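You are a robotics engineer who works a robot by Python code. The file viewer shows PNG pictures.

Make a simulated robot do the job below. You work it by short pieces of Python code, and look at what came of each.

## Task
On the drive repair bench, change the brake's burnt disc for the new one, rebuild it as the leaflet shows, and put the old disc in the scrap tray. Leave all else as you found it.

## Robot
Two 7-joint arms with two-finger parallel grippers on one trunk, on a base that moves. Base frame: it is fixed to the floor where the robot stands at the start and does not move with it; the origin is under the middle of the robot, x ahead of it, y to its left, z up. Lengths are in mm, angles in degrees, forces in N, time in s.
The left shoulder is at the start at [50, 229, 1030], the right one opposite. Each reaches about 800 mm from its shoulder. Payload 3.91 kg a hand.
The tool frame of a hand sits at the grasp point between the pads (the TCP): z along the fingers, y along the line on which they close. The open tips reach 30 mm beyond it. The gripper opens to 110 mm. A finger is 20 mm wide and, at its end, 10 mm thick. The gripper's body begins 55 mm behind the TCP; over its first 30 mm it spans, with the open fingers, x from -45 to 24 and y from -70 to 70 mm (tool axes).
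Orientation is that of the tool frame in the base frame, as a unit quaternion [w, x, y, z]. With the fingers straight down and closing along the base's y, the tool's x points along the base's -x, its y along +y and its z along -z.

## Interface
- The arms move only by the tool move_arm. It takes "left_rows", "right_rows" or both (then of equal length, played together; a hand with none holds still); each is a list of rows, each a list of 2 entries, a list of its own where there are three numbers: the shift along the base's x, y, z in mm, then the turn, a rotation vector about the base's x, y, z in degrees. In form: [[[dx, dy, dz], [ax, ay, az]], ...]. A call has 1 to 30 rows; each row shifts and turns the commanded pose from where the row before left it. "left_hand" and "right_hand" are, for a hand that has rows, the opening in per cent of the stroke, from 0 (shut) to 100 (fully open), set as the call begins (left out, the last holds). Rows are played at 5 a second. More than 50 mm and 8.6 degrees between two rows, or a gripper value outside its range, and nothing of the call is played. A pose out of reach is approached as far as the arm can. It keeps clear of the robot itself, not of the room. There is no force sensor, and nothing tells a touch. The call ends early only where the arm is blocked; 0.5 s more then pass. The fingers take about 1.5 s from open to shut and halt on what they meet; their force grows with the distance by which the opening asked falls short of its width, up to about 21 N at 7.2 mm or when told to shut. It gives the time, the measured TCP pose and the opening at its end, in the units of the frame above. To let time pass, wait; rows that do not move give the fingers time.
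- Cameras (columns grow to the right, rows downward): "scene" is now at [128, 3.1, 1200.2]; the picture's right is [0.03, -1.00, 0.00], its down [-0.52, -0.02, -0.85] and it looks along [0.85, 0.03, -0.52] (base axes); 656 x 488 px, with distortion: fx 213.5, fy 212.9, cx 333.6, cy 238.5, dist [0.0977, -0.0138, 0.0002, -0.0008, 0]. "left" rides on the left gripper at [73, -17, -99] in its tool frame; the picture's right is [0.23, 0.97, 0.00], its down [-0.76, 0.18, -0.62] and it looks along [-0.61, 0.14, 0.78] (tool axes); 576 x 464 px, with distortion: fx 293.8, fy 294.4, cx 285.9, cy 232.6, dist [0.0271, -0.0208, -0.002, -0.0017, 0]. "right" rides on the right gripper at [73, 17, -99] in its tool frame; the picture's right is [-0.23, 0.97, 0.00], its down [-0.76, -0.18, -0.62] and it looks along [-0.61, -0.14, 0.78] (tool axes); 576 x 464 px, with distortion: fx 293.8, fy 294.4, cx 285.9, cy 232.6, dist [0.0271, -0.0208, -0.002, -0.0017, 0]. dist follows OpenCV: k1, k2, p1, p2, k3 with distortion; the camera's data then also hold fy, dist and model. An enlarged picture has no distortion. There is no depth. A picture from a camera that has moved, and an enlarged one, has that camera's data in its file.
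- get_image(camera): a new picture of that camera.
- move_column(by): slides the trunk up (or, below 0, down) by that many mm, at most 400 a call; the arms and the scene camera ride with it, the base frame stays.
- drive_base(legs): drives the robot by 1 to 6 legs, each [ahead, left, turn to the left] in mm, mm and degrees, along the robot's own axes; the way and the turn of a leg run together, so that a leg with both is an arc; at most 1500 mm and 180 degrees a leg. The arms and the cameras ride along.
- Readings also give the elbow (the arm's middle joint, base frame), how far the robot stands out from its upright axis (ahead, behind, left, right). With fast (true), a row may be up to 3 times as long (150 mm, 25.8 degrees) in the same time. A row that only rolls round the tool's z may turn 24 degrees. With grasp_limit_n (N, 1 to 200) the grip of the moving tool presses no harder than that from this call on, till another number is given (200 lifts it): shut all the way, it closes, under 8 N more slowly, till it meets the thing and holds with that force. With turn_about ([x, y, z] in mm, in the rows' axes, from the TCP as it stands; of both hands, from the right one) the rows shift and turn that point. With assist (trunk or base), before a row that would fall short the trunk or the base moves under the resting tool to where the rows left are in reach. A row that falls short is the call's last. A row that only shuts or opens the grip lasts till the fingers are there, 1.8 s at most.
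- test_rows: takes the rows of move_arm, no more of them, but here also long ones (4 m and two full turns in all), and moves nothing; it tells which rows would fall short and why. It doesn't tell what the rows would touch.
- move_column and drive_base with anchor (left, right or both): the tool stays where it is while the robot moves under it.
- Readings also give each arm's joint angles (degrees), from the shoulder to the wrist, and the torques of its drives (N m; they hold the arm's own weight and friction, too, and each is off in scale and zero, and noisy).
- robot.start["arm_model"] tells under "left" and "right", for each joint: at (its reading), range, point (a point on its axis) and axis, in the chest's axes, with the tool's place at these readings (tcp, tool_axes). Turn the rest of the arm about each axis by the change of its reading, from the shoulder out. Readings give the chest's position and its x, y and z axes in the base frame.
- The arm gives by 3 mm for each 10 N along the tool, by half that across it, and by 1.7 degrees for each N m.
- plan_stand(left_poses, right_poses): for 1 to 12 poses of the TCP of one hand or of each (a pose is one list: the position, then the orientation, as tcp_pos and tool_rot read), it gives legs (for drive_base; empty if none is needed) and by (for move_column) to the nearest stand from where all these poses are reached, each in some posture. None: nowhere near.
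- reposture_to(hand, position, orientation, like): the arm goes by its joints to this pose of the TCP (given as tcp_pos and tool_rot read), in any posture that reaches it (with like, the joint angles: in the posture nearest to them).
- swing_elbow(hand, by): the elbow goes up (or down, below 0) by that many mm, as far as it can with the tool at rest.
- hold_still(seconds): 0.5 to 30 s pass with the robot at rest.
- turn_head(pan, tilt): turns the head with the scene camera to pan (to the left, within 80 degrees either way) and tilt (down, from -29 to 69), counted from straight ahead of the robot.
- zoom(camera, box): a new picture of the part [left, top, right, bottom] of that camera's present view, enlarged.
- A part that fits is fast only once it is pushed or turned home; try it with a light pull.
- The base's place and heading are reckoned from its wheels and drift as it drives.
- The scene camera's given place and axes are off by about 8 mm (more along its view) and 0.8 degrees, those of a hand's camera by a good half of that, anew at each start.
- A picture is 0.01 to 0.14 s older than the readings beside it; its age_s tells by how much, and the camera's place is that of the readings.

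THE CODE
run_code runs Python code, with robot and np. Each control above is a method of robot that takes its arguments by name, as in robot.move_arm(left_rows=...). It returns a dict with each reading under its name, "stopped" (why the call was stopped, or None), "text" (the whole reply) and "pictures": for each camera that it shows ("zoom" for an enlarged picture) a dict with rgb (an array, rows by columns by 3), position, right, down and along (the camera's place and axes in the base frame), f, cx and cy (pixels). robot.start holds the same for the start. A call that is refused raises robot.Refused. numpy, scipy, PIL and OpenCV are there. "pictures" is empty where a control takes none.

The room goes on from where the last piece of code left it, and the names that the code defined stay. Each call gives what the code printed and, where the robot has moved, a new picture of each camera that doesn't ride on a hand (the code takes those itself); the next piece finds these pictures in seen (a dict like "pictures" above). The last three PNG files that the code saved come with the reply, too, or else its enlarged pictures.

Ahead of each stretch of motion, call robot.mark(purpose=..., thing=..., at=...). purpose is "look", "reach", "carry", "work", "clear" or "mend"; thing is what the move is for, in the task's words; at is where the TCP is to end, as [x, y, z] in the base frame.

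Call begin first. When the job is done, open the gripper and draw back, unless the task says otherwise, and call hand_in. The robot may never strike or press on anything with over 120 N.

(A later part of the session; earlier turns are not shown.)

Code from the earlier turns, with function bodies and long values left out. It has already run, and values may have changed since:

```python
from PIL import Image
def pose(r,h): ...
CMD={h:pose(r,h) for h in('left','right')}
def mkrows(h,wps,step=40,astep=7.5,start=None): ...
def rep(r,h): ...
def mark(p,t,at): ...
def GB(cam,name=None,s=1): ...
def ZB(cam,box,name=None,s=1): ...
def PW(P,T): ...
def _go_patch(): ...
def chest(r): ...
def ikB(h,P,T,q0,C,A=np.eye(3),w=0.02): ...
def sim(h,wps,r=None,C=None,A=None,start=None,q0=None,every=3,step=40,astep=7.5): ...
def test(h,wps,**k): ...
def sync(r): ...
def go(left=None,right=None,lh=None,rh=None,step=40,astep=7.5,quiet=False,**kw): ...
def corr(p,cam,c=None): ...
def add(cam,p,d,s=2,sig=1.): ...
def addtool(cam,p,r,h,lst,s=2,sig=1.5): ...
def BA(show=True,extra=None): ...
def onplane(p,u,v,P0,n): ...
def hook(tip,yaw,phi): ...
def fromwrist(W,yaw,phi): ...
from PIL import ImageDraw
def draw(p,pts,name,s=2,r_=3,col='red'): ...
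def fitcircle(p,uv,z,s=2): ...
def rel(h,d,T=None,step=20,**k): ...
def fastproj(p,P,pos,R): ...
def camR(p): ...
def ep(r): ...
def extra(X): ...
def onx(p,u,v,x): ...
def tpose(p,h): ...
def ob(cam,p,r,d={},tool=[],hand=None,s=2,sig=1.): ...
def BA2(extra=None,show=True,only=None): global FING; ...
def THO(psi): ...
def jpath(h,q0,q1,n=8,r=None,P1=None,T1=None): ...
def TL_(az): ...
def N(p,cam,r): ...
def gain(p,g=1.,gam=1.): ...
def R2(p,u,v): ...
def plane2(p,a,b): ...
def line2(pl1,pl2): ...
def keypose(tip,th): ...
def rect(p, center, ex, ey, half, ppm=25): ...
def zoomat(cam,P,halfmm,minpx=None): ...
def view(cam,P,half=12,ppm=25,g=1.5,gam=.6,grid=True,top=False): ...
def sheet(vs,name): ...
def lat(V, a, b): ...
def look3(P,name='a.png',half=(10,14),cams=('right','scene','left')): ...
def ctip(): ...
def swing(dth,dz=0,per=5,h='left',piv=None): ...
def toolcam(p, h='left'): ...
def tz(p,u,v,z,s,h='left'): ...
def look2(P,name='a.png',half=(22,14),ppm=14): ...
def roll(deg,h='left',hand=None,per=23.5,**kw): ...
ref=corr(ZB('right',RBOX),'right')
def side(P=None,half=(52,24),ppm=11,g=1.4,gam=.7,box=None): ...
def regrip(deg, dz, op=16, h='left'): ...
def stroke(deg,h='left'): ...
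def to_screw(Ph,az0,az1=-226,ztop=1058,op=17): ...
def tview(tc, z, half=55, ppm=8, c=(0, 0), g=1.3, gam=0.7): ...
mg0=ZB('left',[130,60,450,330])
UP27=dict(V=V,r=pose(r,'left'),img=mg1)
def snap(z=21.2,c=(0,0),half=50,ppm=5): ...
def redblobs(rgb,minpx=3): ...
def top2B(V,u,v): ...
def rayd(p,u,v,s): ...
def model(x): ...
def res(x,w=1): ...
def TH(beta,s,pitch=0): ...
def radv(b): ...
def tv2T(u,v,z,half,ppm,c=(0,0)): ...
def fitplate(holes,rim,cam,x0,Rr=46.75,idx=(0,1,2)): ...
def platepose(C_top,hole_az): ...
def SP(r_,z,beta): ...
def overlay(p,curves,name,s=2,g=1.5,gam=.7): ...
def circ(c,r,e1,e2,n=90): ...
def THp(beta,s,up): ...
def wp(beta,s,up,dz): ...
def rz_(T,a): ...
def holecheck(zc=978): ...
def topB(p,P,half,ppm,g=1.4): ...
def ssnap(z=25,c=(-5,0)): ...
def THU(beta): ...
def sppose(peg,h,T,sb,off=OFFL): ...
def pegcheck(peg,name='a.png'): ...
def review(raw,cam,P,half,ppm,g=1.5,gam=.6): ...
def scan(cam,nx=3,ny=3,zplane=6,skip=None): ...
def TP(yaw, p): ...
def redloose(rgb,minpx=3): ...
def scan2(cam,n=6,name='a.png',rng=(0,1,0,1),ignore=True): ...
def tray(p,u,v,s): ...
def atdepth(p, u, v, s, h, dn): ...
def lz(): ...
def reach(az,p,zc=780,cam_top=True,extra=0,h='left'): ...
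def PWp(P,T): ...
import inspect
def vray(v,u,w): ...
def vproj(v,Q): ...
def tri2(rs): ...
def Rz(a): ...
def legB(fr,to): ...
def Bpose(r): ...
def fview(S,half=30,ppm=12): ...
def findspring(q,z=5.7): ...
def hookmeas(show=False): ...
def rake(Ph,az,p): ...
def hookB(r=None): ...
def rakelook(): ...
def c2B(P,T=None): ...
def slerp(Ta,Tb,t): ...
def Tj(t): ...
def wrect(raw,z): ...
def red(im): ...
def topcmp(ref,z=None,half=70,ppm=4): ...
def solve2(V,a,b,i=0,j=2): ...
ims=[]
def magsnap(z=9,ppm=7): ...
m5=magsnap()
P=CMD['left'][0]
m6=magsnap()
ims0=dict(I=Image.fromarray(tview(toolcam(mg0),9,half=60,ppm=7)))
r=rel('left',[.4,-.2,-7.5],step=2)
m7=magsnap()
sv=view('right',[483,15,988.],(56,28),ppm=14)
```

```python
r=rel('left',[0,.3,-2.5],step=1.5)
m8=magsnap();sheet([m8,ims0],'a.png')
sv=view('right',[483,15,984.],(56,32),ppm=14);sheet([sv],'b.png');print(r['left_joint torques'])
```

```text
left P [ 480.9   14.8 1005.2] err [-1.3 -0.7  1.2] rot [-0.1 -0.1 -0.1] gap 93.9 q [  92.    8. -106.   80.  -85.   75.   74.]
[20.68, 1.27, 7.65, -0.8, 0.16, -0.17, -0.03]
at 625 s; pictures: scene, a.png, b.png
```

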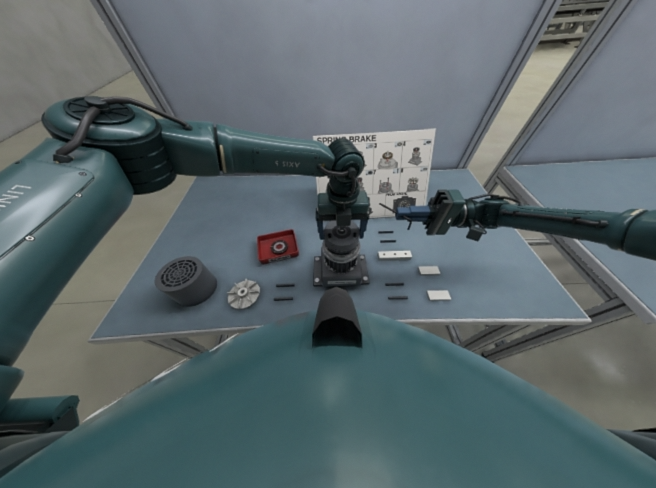

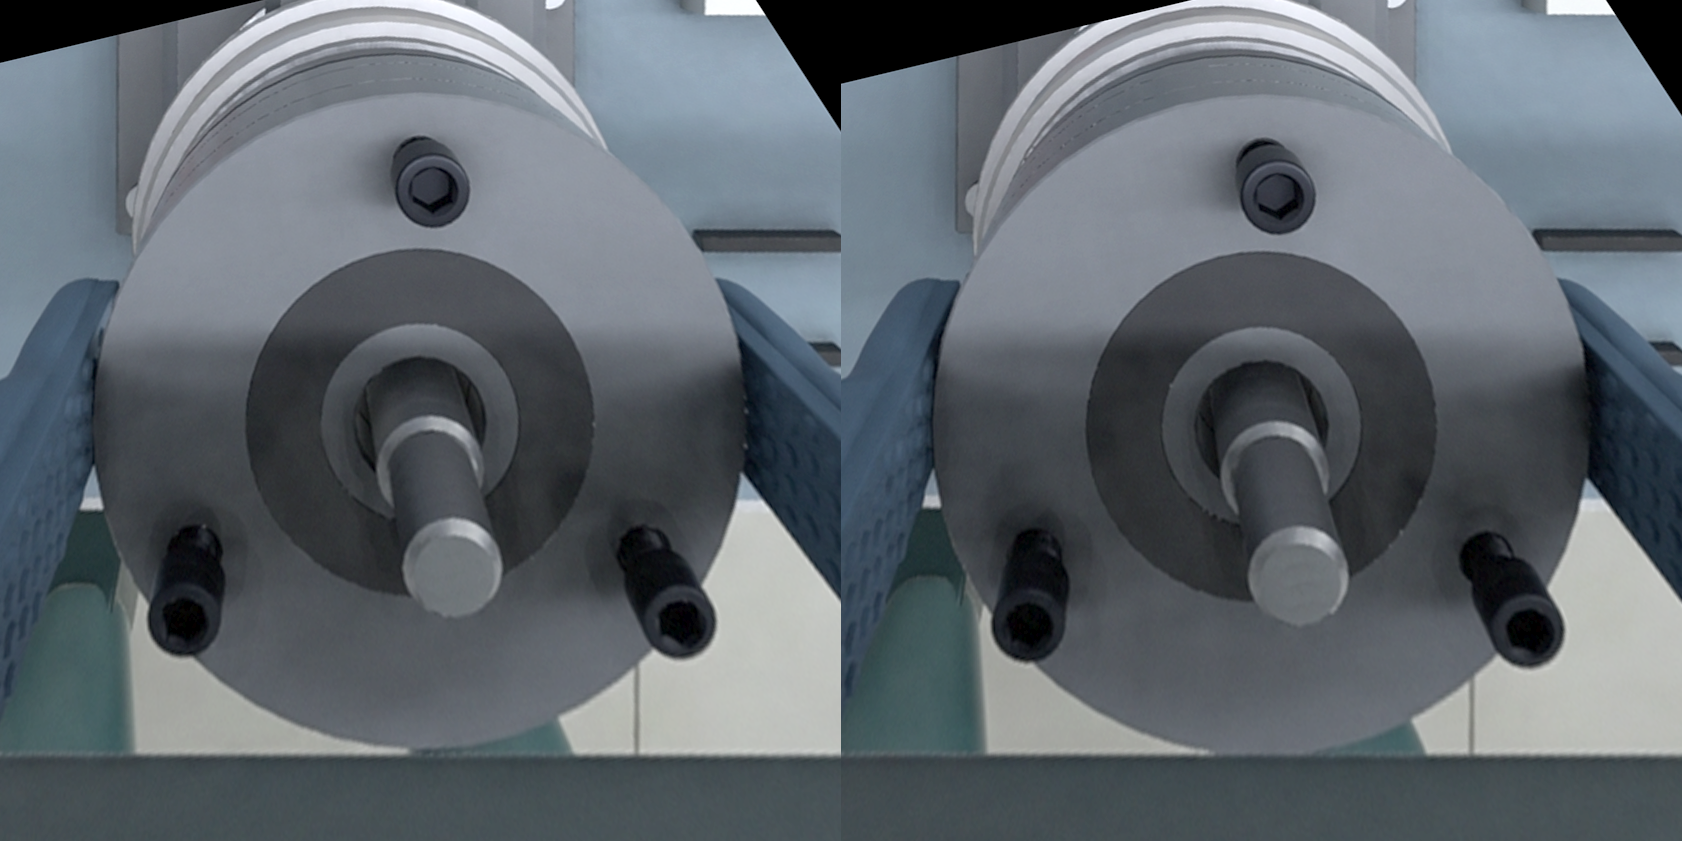

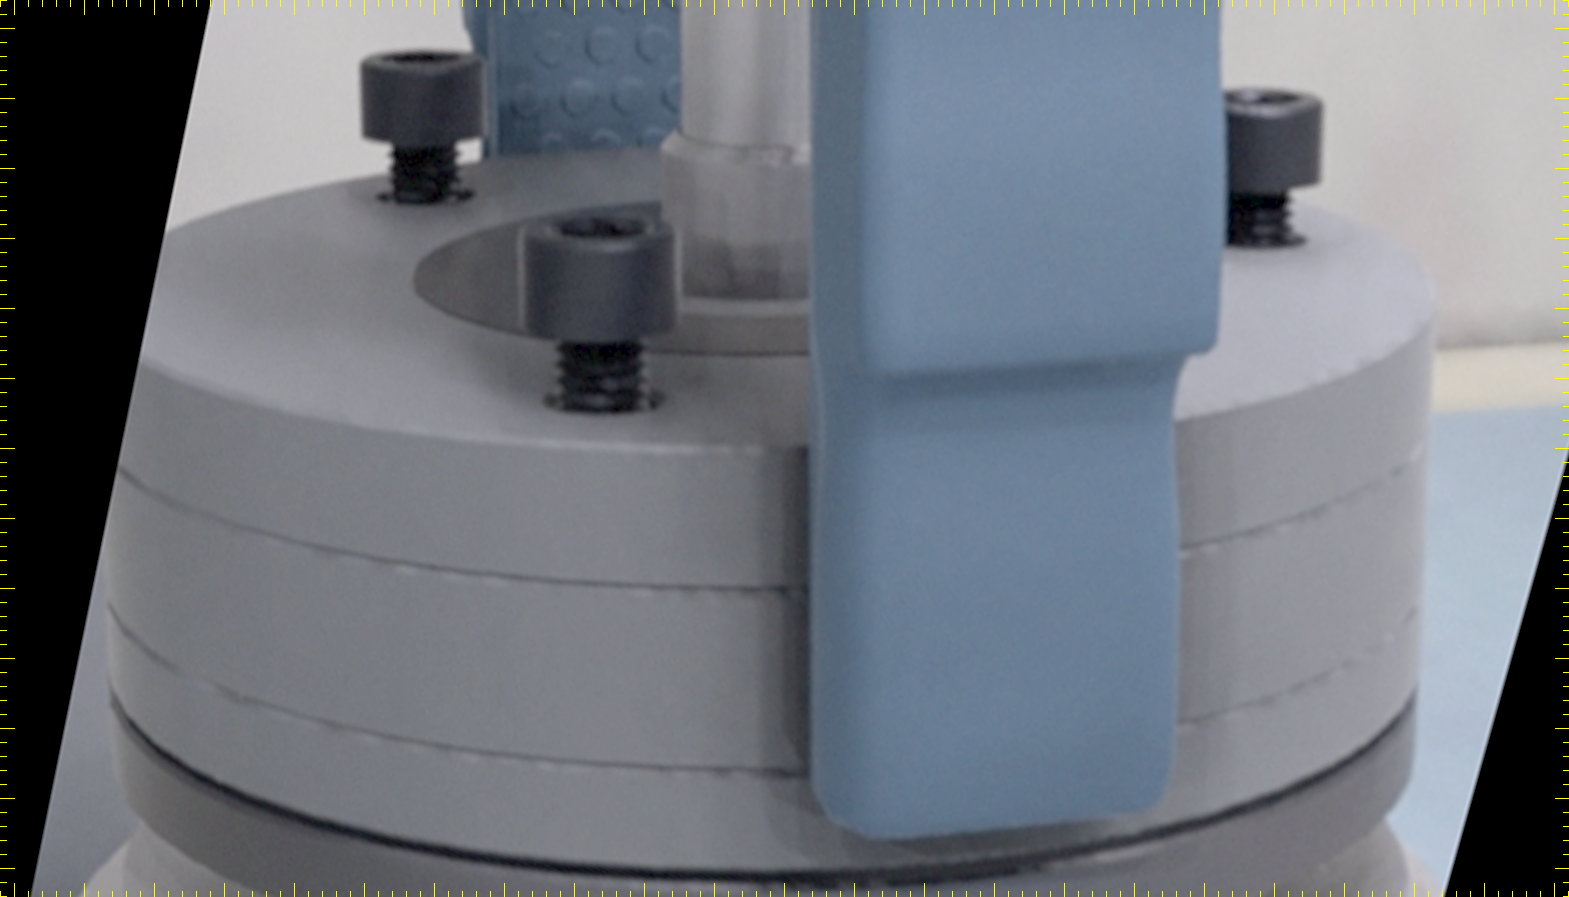

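```python
r=rel('left',[0,0,-1.5],step=1.5);print(r['left_joint torques'])
mark('clear','magnet body',CMD['left'][0]+[0,0,62])
go(left=[(None,None)],lh=100)
r=rel('left',[0,0,62],step=20)
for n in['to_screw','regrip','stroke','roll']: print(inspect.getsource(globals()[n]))
sv=view('right',[483,15,984.],(56,32),ppm=14);sheet([sv],'b.png')
print(type(UP27['V']),type(UP27['img']))
for k in('V','img'):
    x=UP27[k]
    if isinstance(x,list): print(k,[(v['I'].size,v.get('cam')) for v in x])
    elif isinstance(x,dict): print(k,x.keys())
```

```text
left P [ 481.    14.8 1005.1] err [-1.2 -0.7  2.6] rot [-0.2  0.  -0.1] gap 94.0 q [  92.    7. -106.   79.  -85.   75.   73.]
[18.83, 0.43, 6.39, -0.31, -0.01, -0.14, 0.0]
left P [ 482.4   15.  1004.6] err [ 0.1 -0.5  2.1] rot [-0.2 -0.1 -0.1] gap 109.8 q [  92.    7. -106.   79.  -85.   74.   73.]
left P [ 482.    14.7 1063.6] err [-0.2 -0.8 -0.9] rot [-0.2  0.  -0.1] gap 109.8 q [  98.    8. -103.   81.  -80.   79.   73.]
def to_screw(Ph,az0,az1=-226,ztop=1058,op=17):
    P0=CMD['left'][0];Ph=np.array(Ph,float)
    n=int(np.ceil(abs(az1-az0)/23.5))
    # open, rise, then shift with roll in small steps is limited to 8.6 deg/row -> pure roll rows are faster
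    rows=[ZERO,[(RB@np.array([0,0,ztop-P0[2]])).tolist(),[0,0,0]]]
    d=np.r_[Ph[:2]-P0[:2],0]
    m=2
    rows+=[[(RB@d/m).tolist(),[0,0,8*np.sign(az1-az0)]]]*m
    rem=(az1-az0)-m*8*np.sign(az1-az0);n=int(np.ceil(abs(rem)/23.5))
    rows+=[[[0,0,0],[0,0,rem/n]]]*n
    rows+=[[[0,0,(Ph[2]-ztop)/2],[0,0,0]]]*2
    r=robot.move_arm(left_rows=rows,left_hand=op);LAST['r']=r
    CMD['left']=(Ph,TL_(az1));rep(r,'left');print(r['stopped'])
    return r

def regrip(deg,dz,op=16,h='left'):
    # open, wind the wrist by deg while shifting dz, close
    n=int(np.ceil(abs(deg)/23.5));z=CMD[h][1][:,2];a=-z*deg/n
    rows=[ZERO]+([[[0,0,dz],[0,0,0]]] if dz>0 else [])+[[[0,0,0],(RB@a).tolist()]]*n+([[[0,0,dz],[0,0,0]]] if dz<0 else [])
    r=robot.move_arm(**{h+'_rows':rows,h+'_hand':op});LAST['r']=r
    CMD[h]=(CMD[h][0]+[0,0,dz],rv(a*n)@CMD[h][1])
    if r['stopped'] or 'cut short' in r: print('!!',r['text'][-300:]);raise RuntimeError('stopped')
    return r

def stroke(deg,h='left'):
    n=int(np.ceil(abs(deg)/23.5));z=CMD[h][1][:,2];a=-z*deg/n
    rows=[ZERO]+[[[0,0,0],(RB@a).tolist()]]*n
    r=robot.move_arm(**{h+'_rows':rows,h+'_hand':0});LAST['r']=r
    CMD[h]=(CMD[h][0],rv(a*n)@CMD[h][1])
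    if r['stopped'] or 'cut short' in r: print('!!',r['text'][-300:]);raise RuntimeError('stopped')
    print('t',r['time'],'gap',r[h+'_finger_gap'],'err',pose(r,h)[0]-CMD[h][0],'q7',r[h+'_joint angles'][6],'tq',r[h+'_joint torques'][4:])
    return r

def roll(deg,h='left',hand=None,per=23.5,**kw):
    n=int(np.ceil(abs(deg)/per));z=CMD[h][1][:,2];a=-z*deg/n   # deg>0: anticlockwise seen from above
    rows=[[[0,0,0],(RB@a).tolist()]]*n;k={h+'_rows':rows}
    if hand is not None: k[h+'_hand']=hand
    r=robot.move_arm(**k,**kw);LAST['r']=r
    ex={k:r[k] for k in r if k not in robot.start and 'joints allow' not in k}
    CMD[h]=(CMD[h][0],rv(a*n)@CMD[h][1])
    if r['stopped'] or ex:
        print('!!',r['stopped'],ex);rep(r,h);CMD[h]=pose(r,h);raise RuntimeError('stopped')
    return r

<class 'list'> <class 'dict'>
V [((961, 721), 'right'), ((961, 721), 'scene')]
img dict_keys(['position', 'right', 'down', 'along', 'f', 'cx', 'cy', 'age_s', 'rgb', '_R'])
at 628 s; pictures: scene, b.png
```

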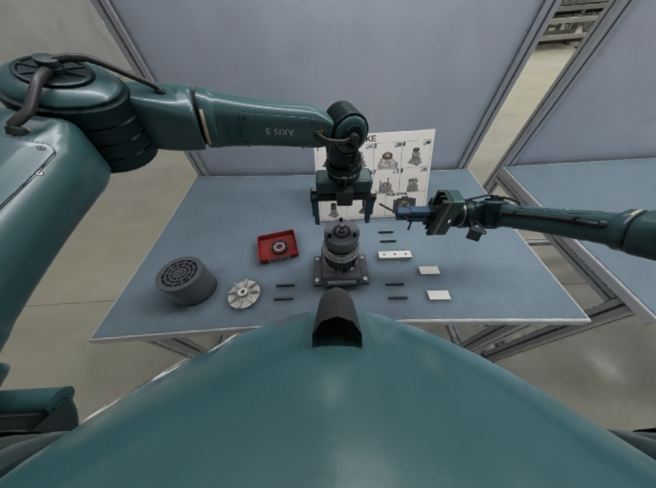

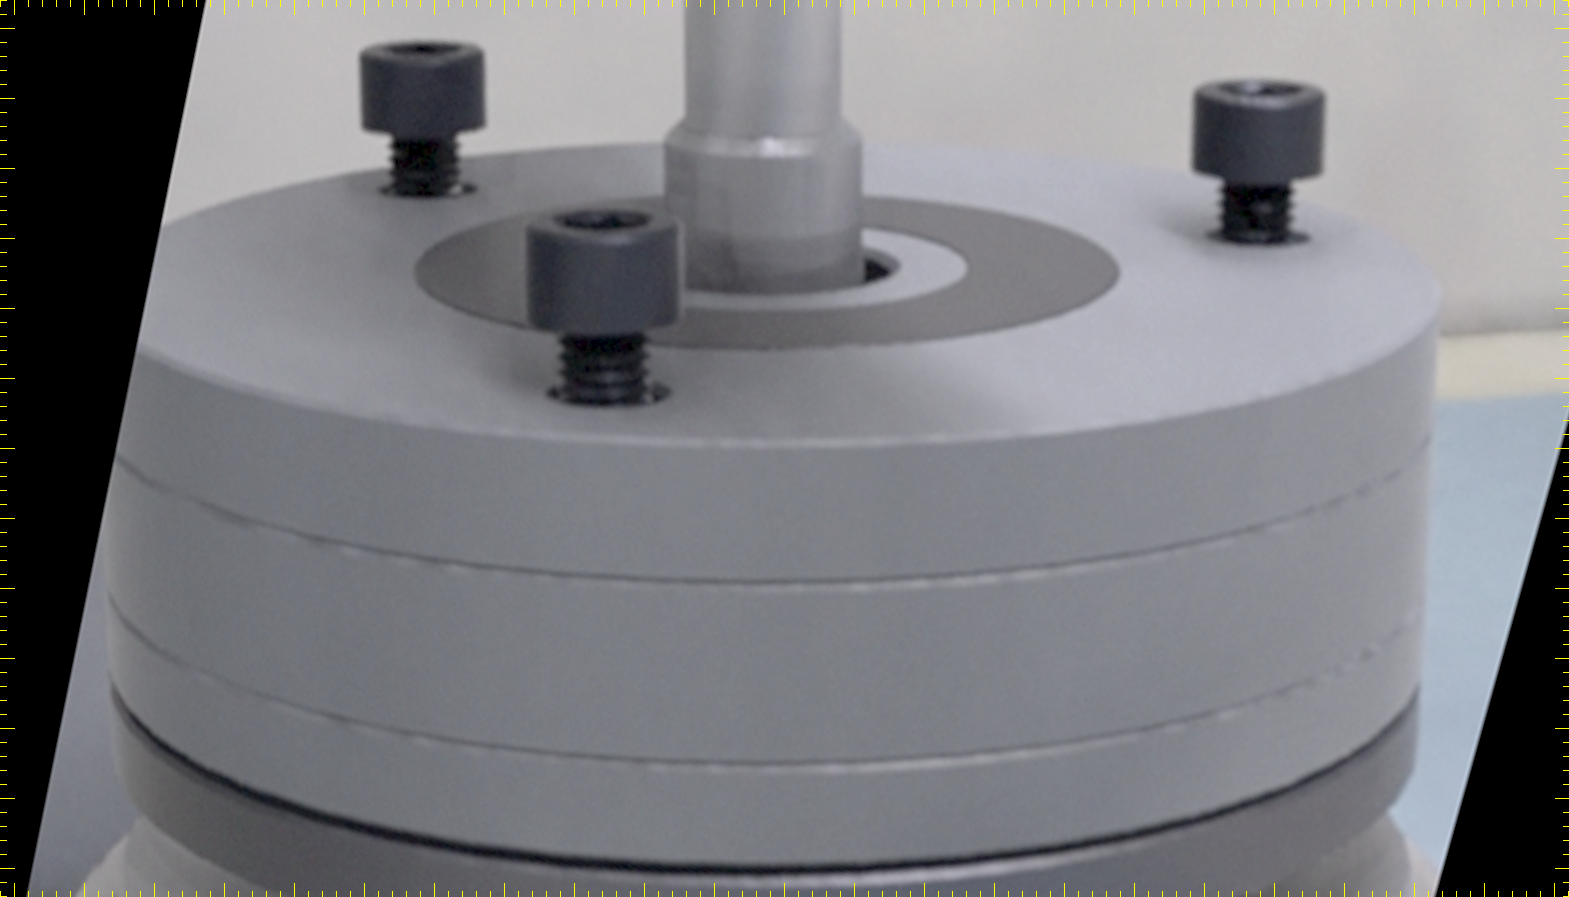

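```python
SC={0:np.array([519.6-1.5,18.8-2.5]),1:np.array([463.9-1.5,47.8-2.5]),2:np.array([465.9-1.5,-15.7-2.5])}
Ph=np.r_[SC[0],1030.5];mark('reach','socket screw 1 of 3',Ph)
r=go(left=[(np.r_[SC[0],1056],TL_(92)),(Ph,None,13)],lh=17,astep=8.4)
def headsnap(z=22.5):
    raw=ZB('left',[230,115,340,205]);im=tview(toolcam(raw),z,half=14,ppm=20,g=1.8)
    I=Image.fromarray(im);D=ImageDraw.Draw(I);c=I.width//2;D.line([c,0,c,40],fill='yellow');D.line([c,I.height-40,c,I.height],fill='yellow');D.line([0,c,40,c],fill='yellow');D.line([I.width-40,c,I.width,c],fill='yellow');D.ellipse([c-100,c-100,c+100,c+100],outline='yellow')
    return dict(I=I,raw=raw)
def sidev(): return view('right',[483,15,1003.],(50,16),ppm=13)
S_free=sidev()
sheet([headsnap(pose(r,'left')[0][2]-1008.4),S_free],'a.png')
```

```text
left P [ 517.6   17.2 1028.2] err [-0.5  0.9 -2.3] rot [-0.1 -0.1 -0.2] gap 18.6 q [  96.    4. -109.   70.  -78.   75.  154.]
at 631 s; pictures: scene, a.png
```

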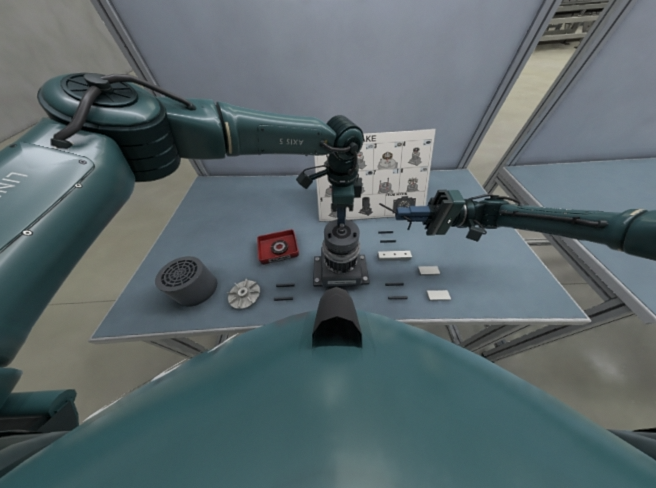

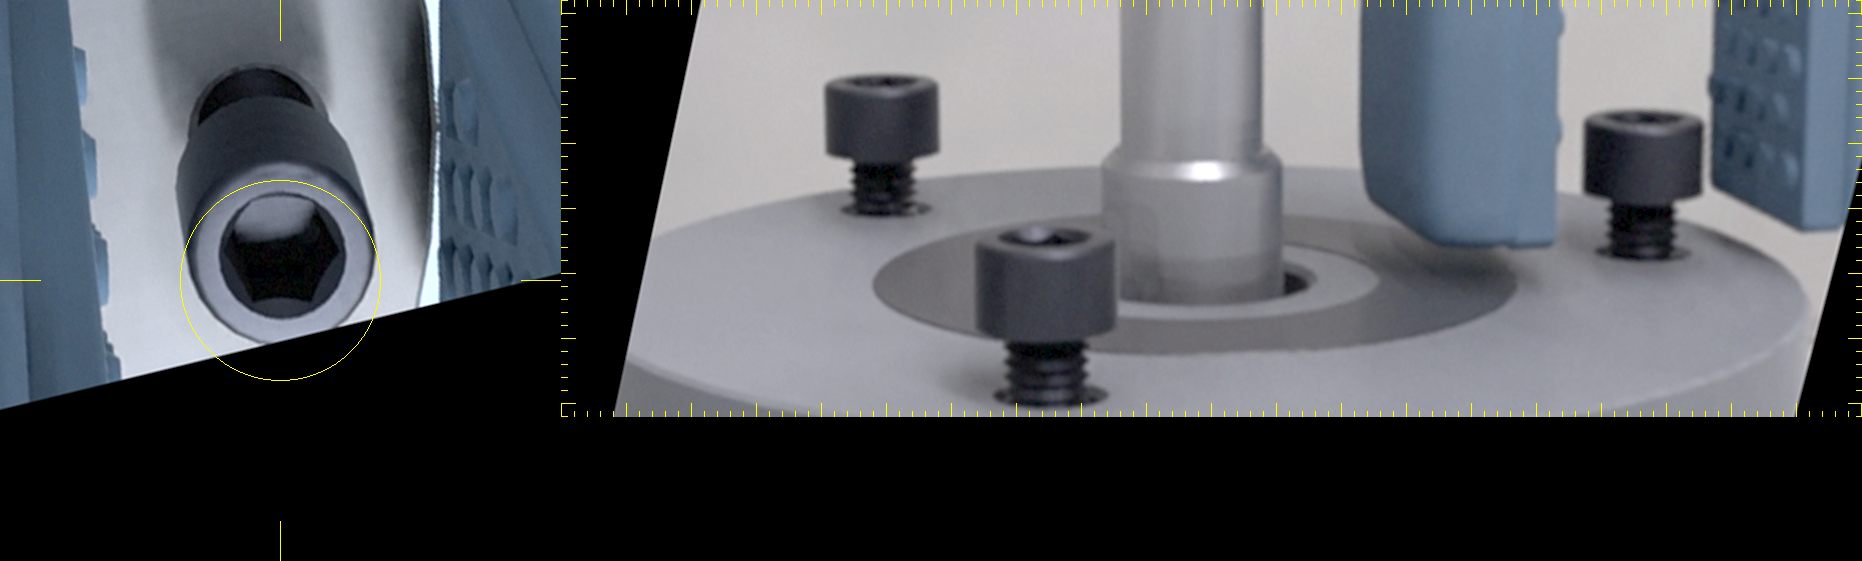

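```python
mark('work','socket screw 1 of 3',CMD['left'][0])
r=go(left=[(CMD['left'][0]+[0,.7,.8],TL_(100.3))],astep=8.4,quiet=True)
r=go(left=[(None,None)],lh=0);r=rel('left',[0,0,-.8],quiet=True)
r=roll(-326);rep(r,'left');print(r['left_joint torques'])
r=regrip(326,0)
sheet([headsnap(pose(r,'left')[0][2]-1007.5),sidev()],'a.png');rep(r,'left')
```

```text
left P [ 518.    17.  1029.4] err [-0.1  0.  -1.9] rot [-0.1 -0.2  0.2] gap 9.2 q [  96.    4. -109.   70.  -77.   75.  163.]
left P [ 517.5   17.3 1029.1] err [-0.6  0.3 -1.4] rot [ 0.   0.  -0.2] gap 9.1 q [  89.    6.  -99.   70.  -88.   82. -163.]
[18.85, 1.64, 3.79, -1.14, -0.37, 0.27, 0.02]
left P [ 517.4   18.8 1028.9] err [-0.7  1.8 -1.6] rot [ 0.1 -0.3 -0. ] gap 18.0 q [  96.    4. -110.   70.  -77.   74.  163.]
at 640 s; pictures: scene, a.png
```

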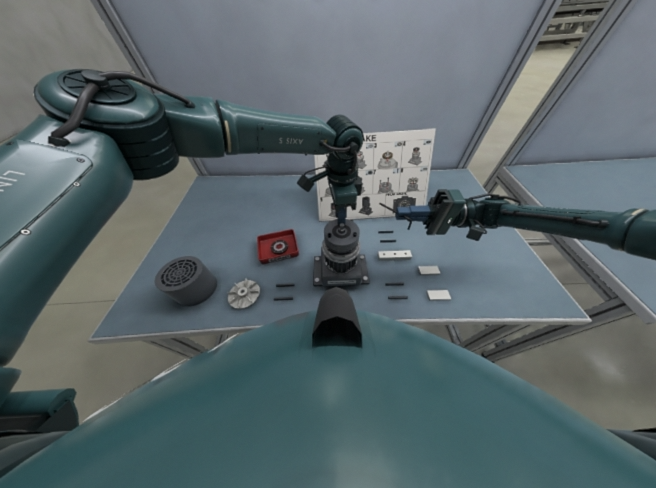

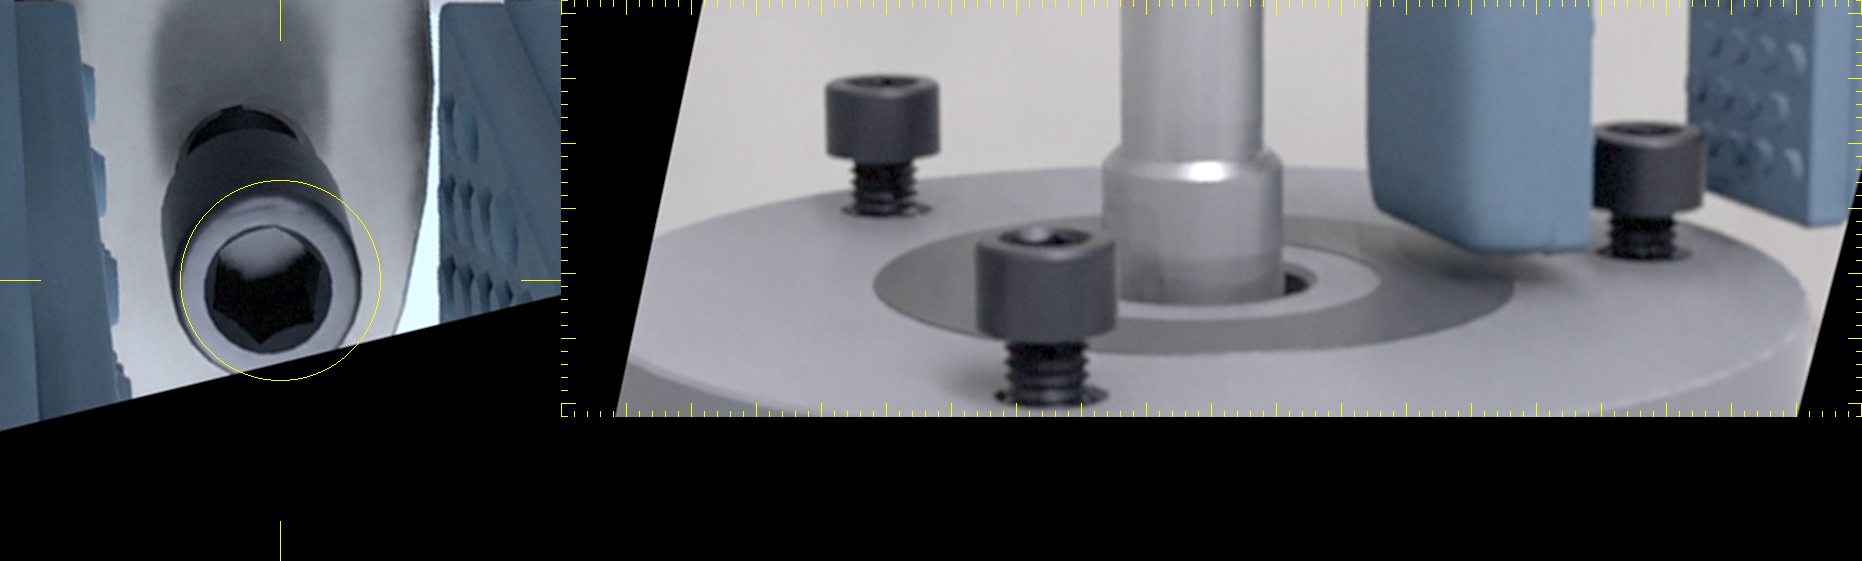

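```python
for i in range(4):
    r=stroke(-326)
    r=regrip(326,0)
sheet([headsnap(pose(r,'left')[0][2]-1003.9),sidev()],'a.png');rep(r,'left')
```

```text
t 643.3 gap 8.7 err [-0.4  0.7 -1.6] q7 -162.6 tq [-0.4, -0.14, 0.03]
t 650.7 gap 9.0 err [-1.   1.1 -0.8] q7 -162.9 tq [-0.43, -0.38, 0.06]
t 658.3 gap 8.5 err [-1.   0.2 -2.8] q7 -162.8 tq [-0.44, -0.17, 0.06]
t 665.8 gap 9.0 err [ 0.8  0.  -1.5] q7 -162.9 tq [0.05, 0.76, 0.03]
left P [ 519.    15.9 1030.3] err [ 0.9 -1.1 -0.2] rot [ 0.  0. -0.] gap 18.0 q [  96.    4. -108.   70.  -78.   75.  163.]
at 669 s; pictures: scene, a.png
```

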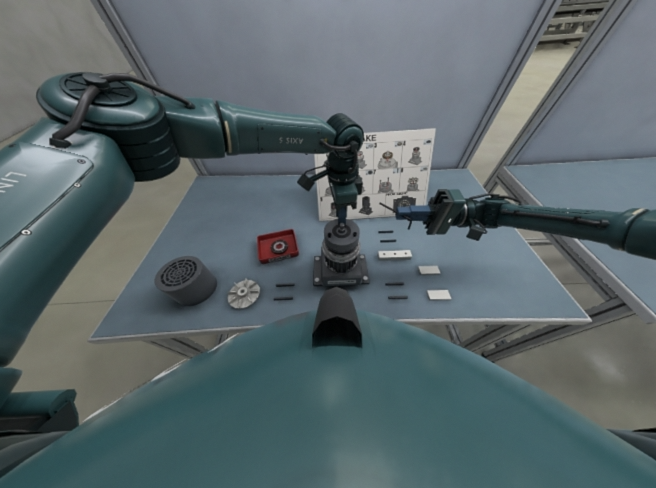

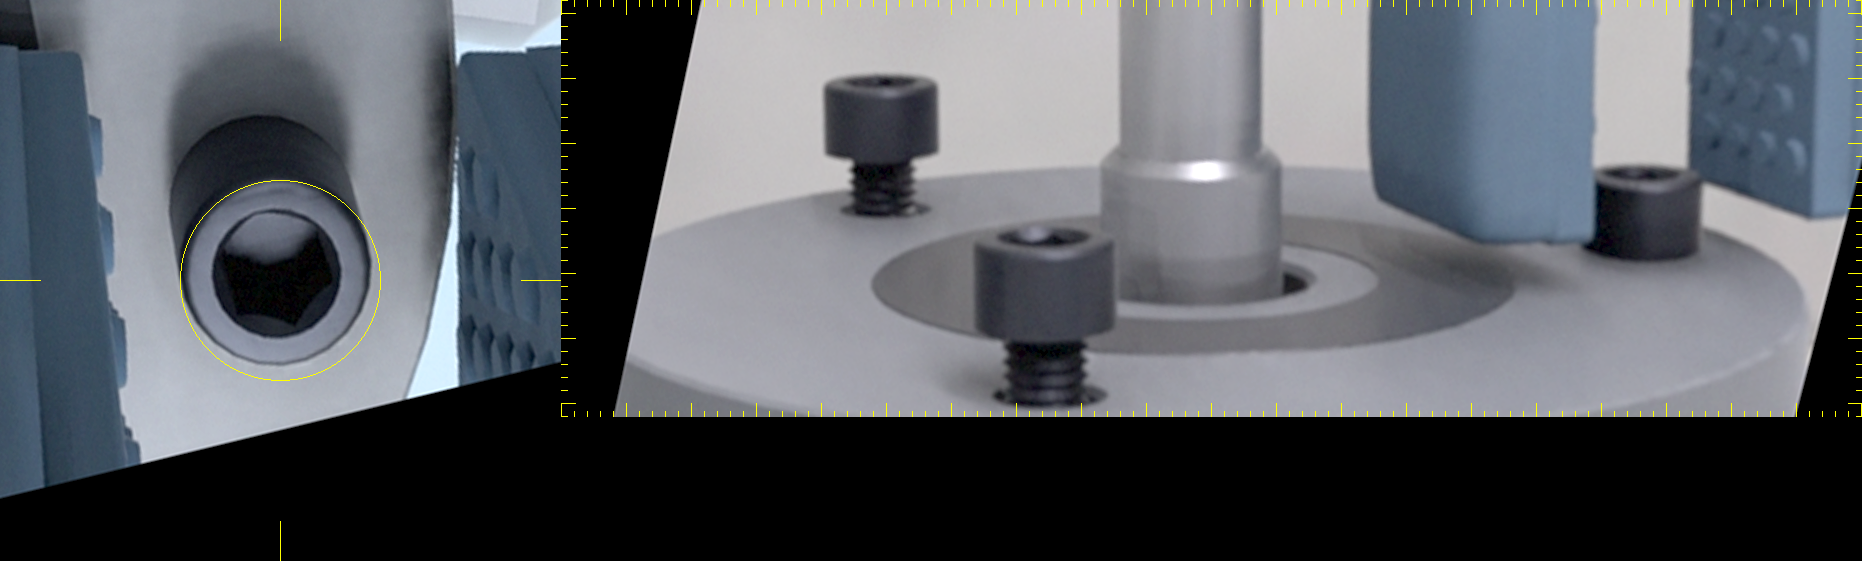

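```python
r=rel('left',[0,0,-1.2],quiet=True)
r=stroke(-200)
h1=headsnap(pose(r,'left')[0][2]-1003.3)
r=roll(-126,per=14);rep(r,'left');print(r['left_joint torques'])
h2=headsnap(pose(r,'left')[0][2]-1003)
sheet([h1,h2],'a.png');sheet([sidev()],'b.png')
```

```text
t 673.5 gap 8.8 err [-0.8  0.9 -0.9] q7 -36.6 tq [-0.08, 0.56, 0.12]
left P [ 517.2   17.2 1029.2] err [-0.9  0.2 -0.1] rot [ 0.1  0.  -0.2] gap 9.1 q [  89.    6.  -98.   70.  -88.   82. -163.]
[19.35, 1.76, 4.28, -1.11, -0.34, 0.28, 0.02]
at 676 s; pictures: scene, a.png, b.png
```

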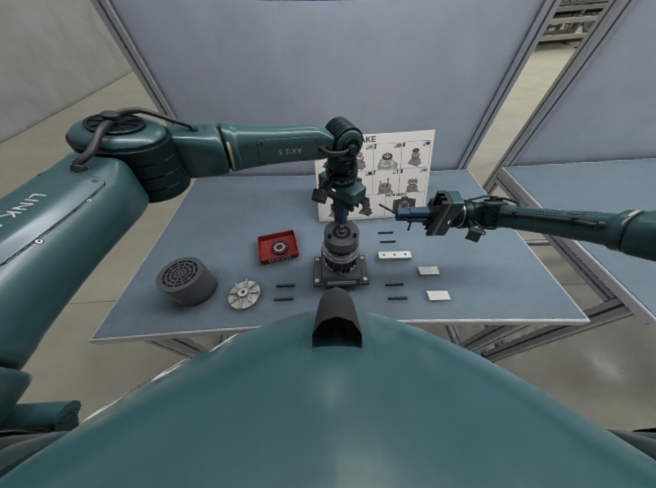

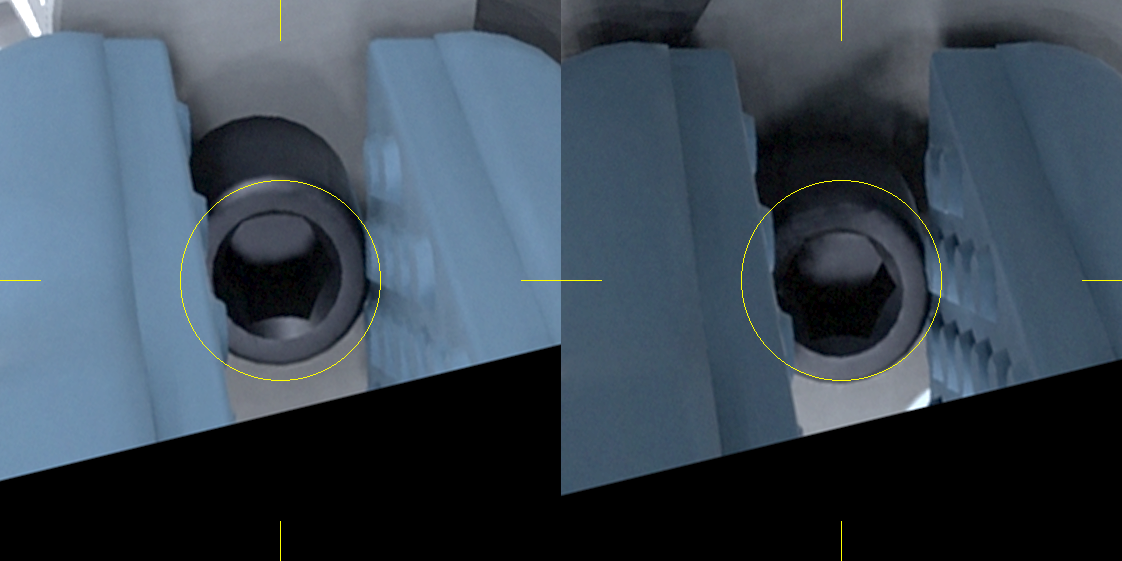

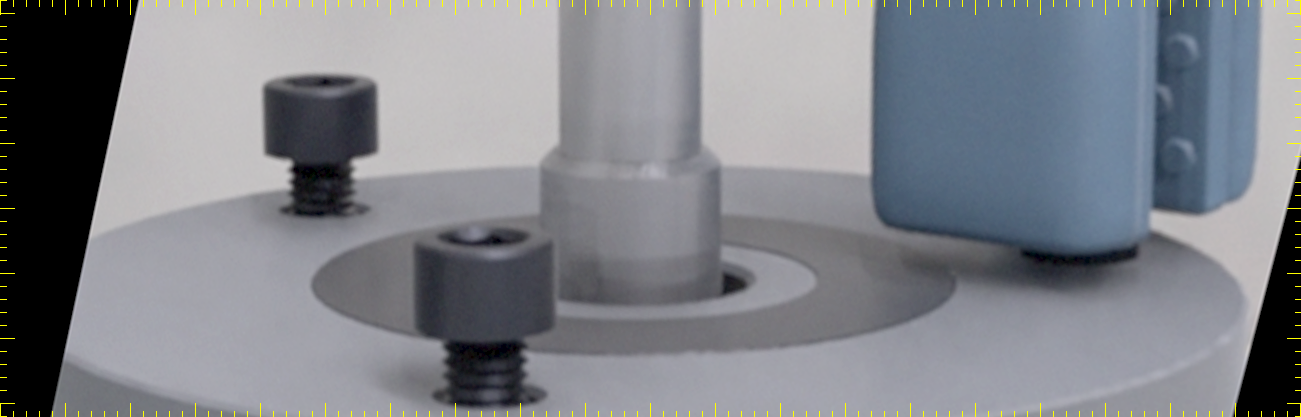

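```python
az0=100.3-326
Ph=np.r_[SC[1]+[0,.5],1030.0];mark('reach','socket screw 2 of 3',Ph)
r=to_screw(Ph,az0,az1=90)
V=[headsnap(pose(r,'left')[0][2]-1008.2),sidev()];sheet(V,'a.png')
p=corr(ref,'right');print(ref['position'],p['position'],V[1]['pos'])
def reside(raw,P=(483,15,1003.),half=(50,16),ppm=13,cor=True):
    p=corr(raw,'right') if cor else dict(raw);p.pop('_R',None);P=np.array(P,float);d=P-p['position'];d/=np.linalg.norm(d);ex=np.cross(d,[0,0,1.]);ex/=np.linalg.norm(ex);ey=np.cross(ex,d)
    return dict(I=Image.fromarray((np.clip(rect(p,P,ex,ey,half,ppm)/255.*1.5,0,1)**.6*255).astype(np.uint8)))
sheet([reside(ref,cor=False)],'b.png')
```

```text
left P [ 463.9   45.1 1030.2] err [ 1.5 -0.7  0.2] rot [-0.  -0.2 -0.1] gap 18.4 q [ 100.   13. -111.   90.  -80.   71.  163.]
None
[ 423.7 -251.3 1061.6] [ 421.1 -254.5 1063.8] [ 424.3 -251.9 1060.9]
at 681 s; pictures: scene, a.png, b.png
```

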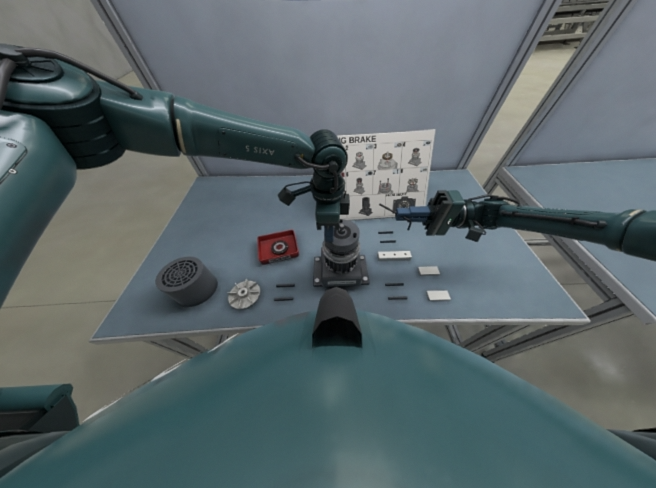

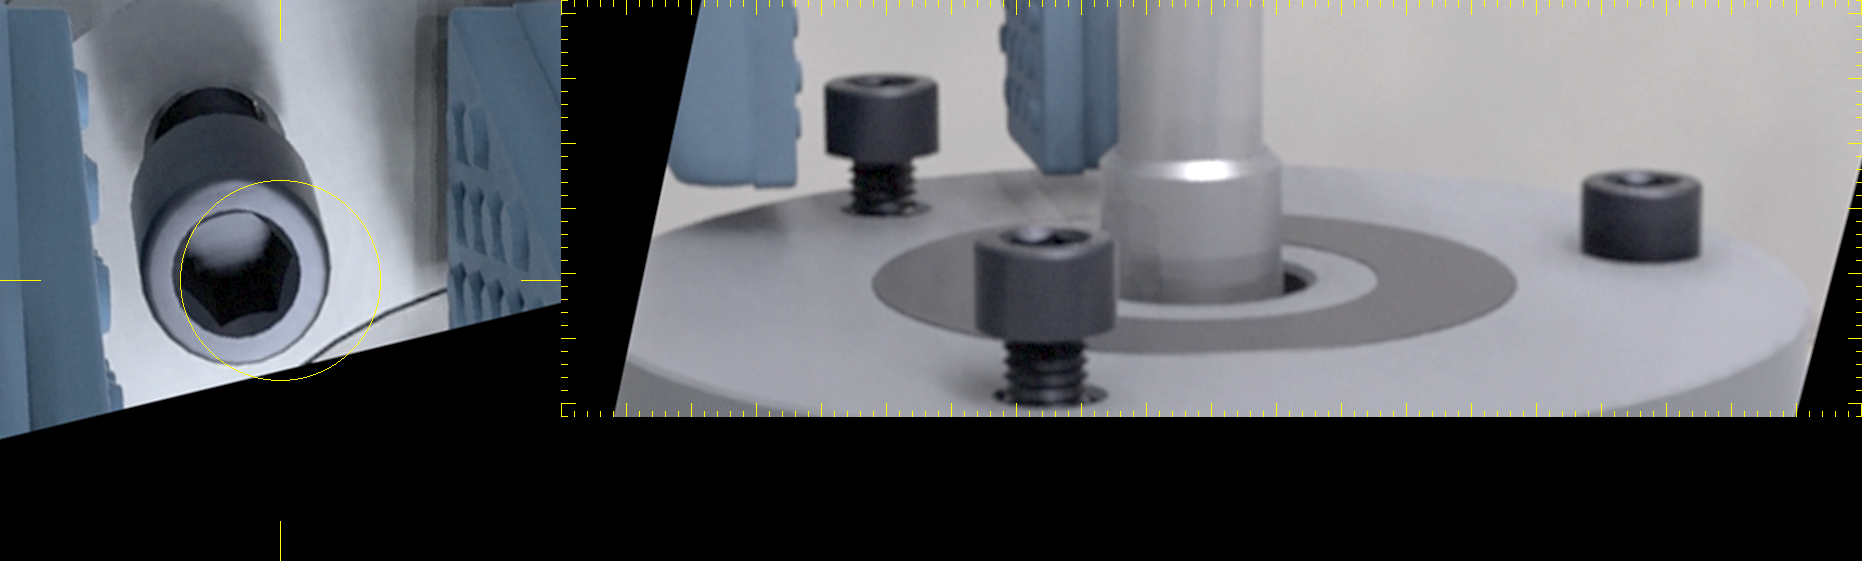

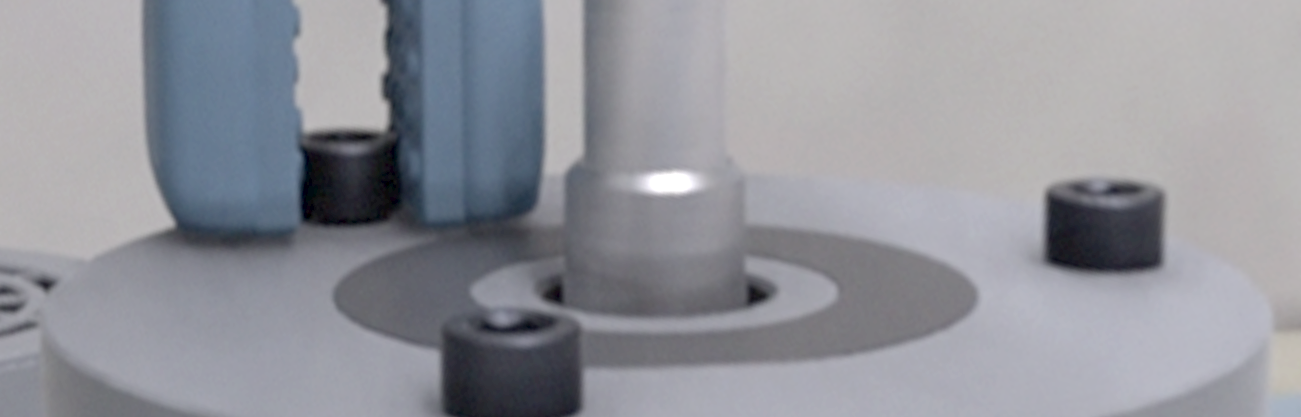

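```python
r=rel('left',[-1.2,-.3,-.5])
V=[headsnap(pose(r,'left')[0][2]-1008.2),sidev()];sheet(V,'a.png')
```

```text
left P [ 461.7   45.9 1029.6] err [0.5 0.4 0.1] rot [-0.  -0.2 -0.1] gap 18.4 q [ 100.   13. -111.   90.  -80.   71.  163.]
at 682 s; pictures: scene, a.png
```

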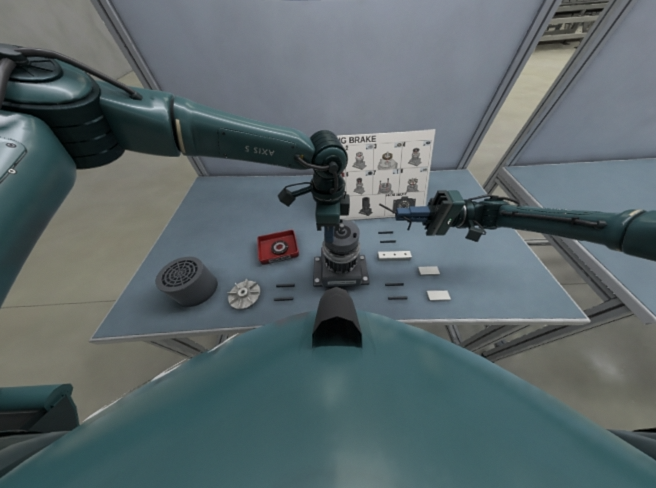

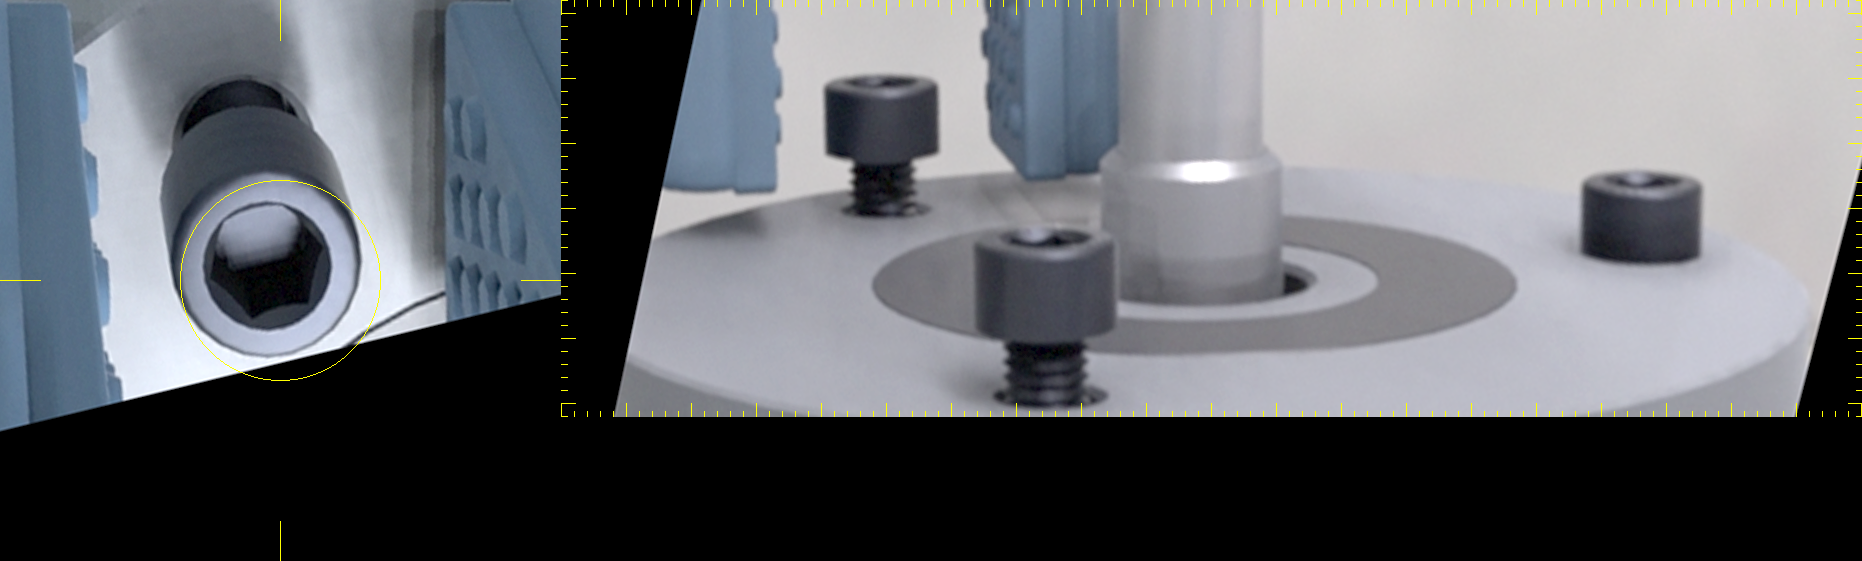

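```python
mark('work','socket screw 2 of 3',CMD['left'][0])
r=go(left=[(None,None)],lh=0,quiet=True);r=rel('left',[0,0,-.7],quiet=True)
r=roll(-326);rep(r,'left')
r=regrip(326,0)
sheet([headsnap(pose(r,'left')[0][2]-1007.3),sidev()],'a.png');rep(r,'left')
```

```text
left P [ 461.4   46.9 1030.6] err [0.2 1.4 1.8] rot [-0.1 -0.2  0.1] gap 8.9 q [  93.   15. -103.   90.  -87.   78. -162.]
left P [ 461.5   46.5 1026.9] err [ 0.3  1.  -1.9] rot [ 0.1 -0.4 -0. ] gap 18.1 q [  99.   13. -111.   90.  -81.   72.  163.]
at 690 s; pictures: scene, a.png
```

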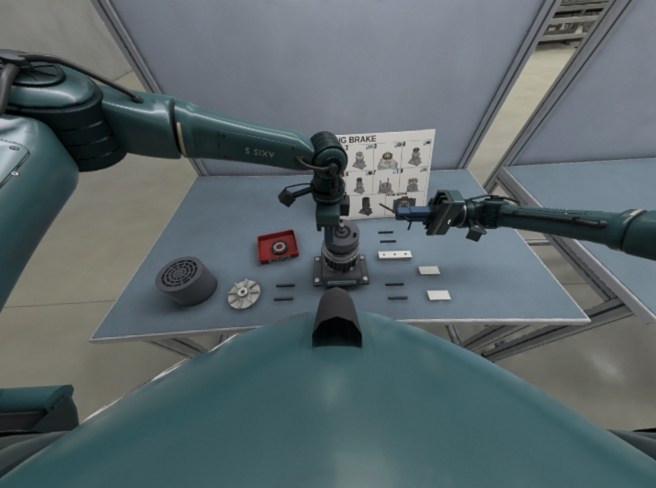

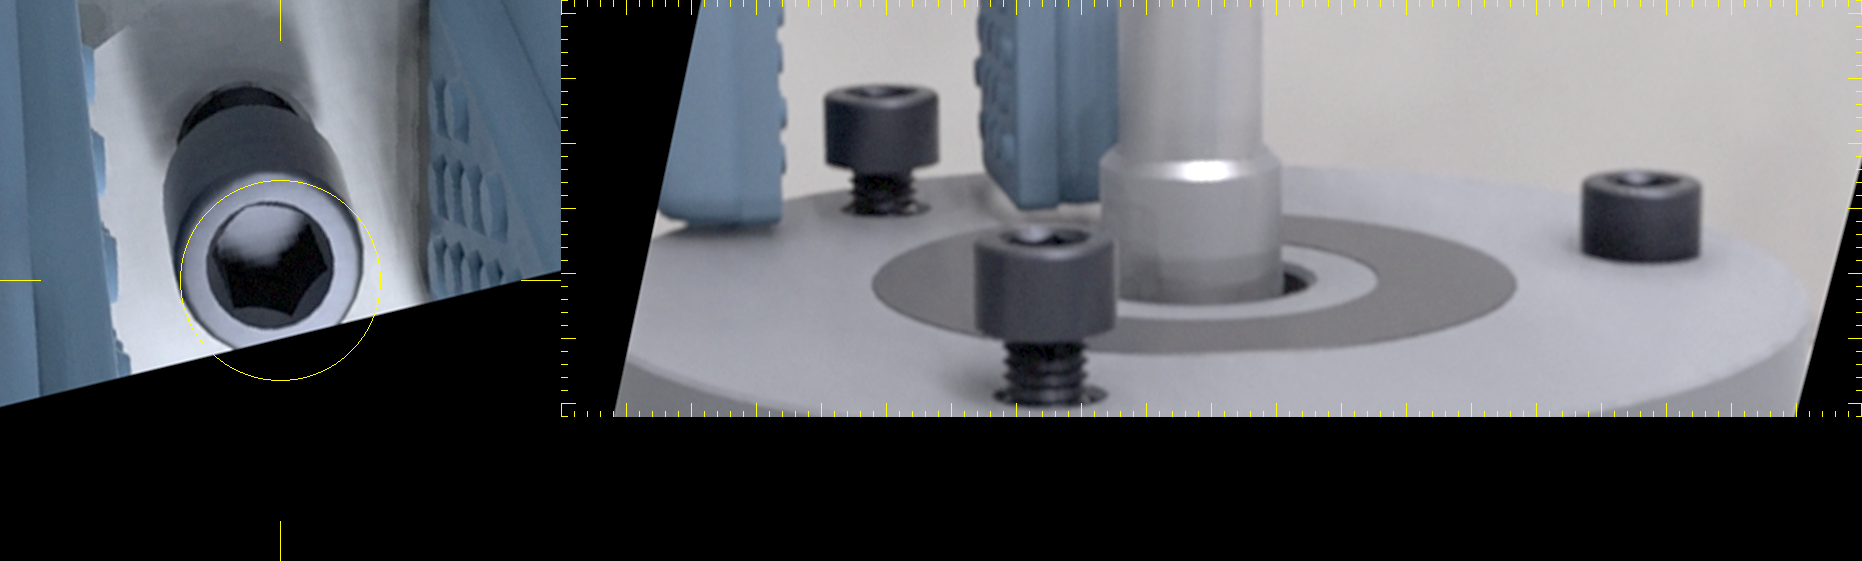

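```python
r=rel('left',[0,0,.7],quiet=True)
for i in range(4):
    r=stroke(-326)
    r=regrip(326 if i<3 else 200,0)
v1=sidev()
r=stroke(-200)
sheet([v1],'a.png');sheet([headsnap(pose(r,'left')[0][2]-1003),sidev()],'b.png');rep(r,'left')
```

```text
t 693.9 gap 9.0 err [-0.6  1.  -2.8] q7 -162.7 tq [-0.23, -0.07, 0.11]
t 701.8 gap 8.6 err [ 0.2  1.4 -1.6] q7 -162.2 tq [0.22, 0.17, 0.08]
t 710.2 gap 9.4 err [ 0.8  0.5 -1.5] q7 -162.1 tq [0.61, 0.37, 0.04]
t 717.8 gap 8.3 err [ 0.2  0.7 -1.8] q7 -162.2 tq [0.6, 0.61, 0.07]
t 723.1 gap 8.6 err [-0.   1.1 -1.9] q7 -162.1 tq [0.17, 0.04, -0.03]
left P [ 461.2   46.6 1027.6] err [-0.   1.1 -1.9] rot [-0.1 -0.2 -0.1] gap 8.6 q [  92.   15. -102.   90.  -88.   78. -162.]
at 723 s; pictures: scene, a.png, b.png
```

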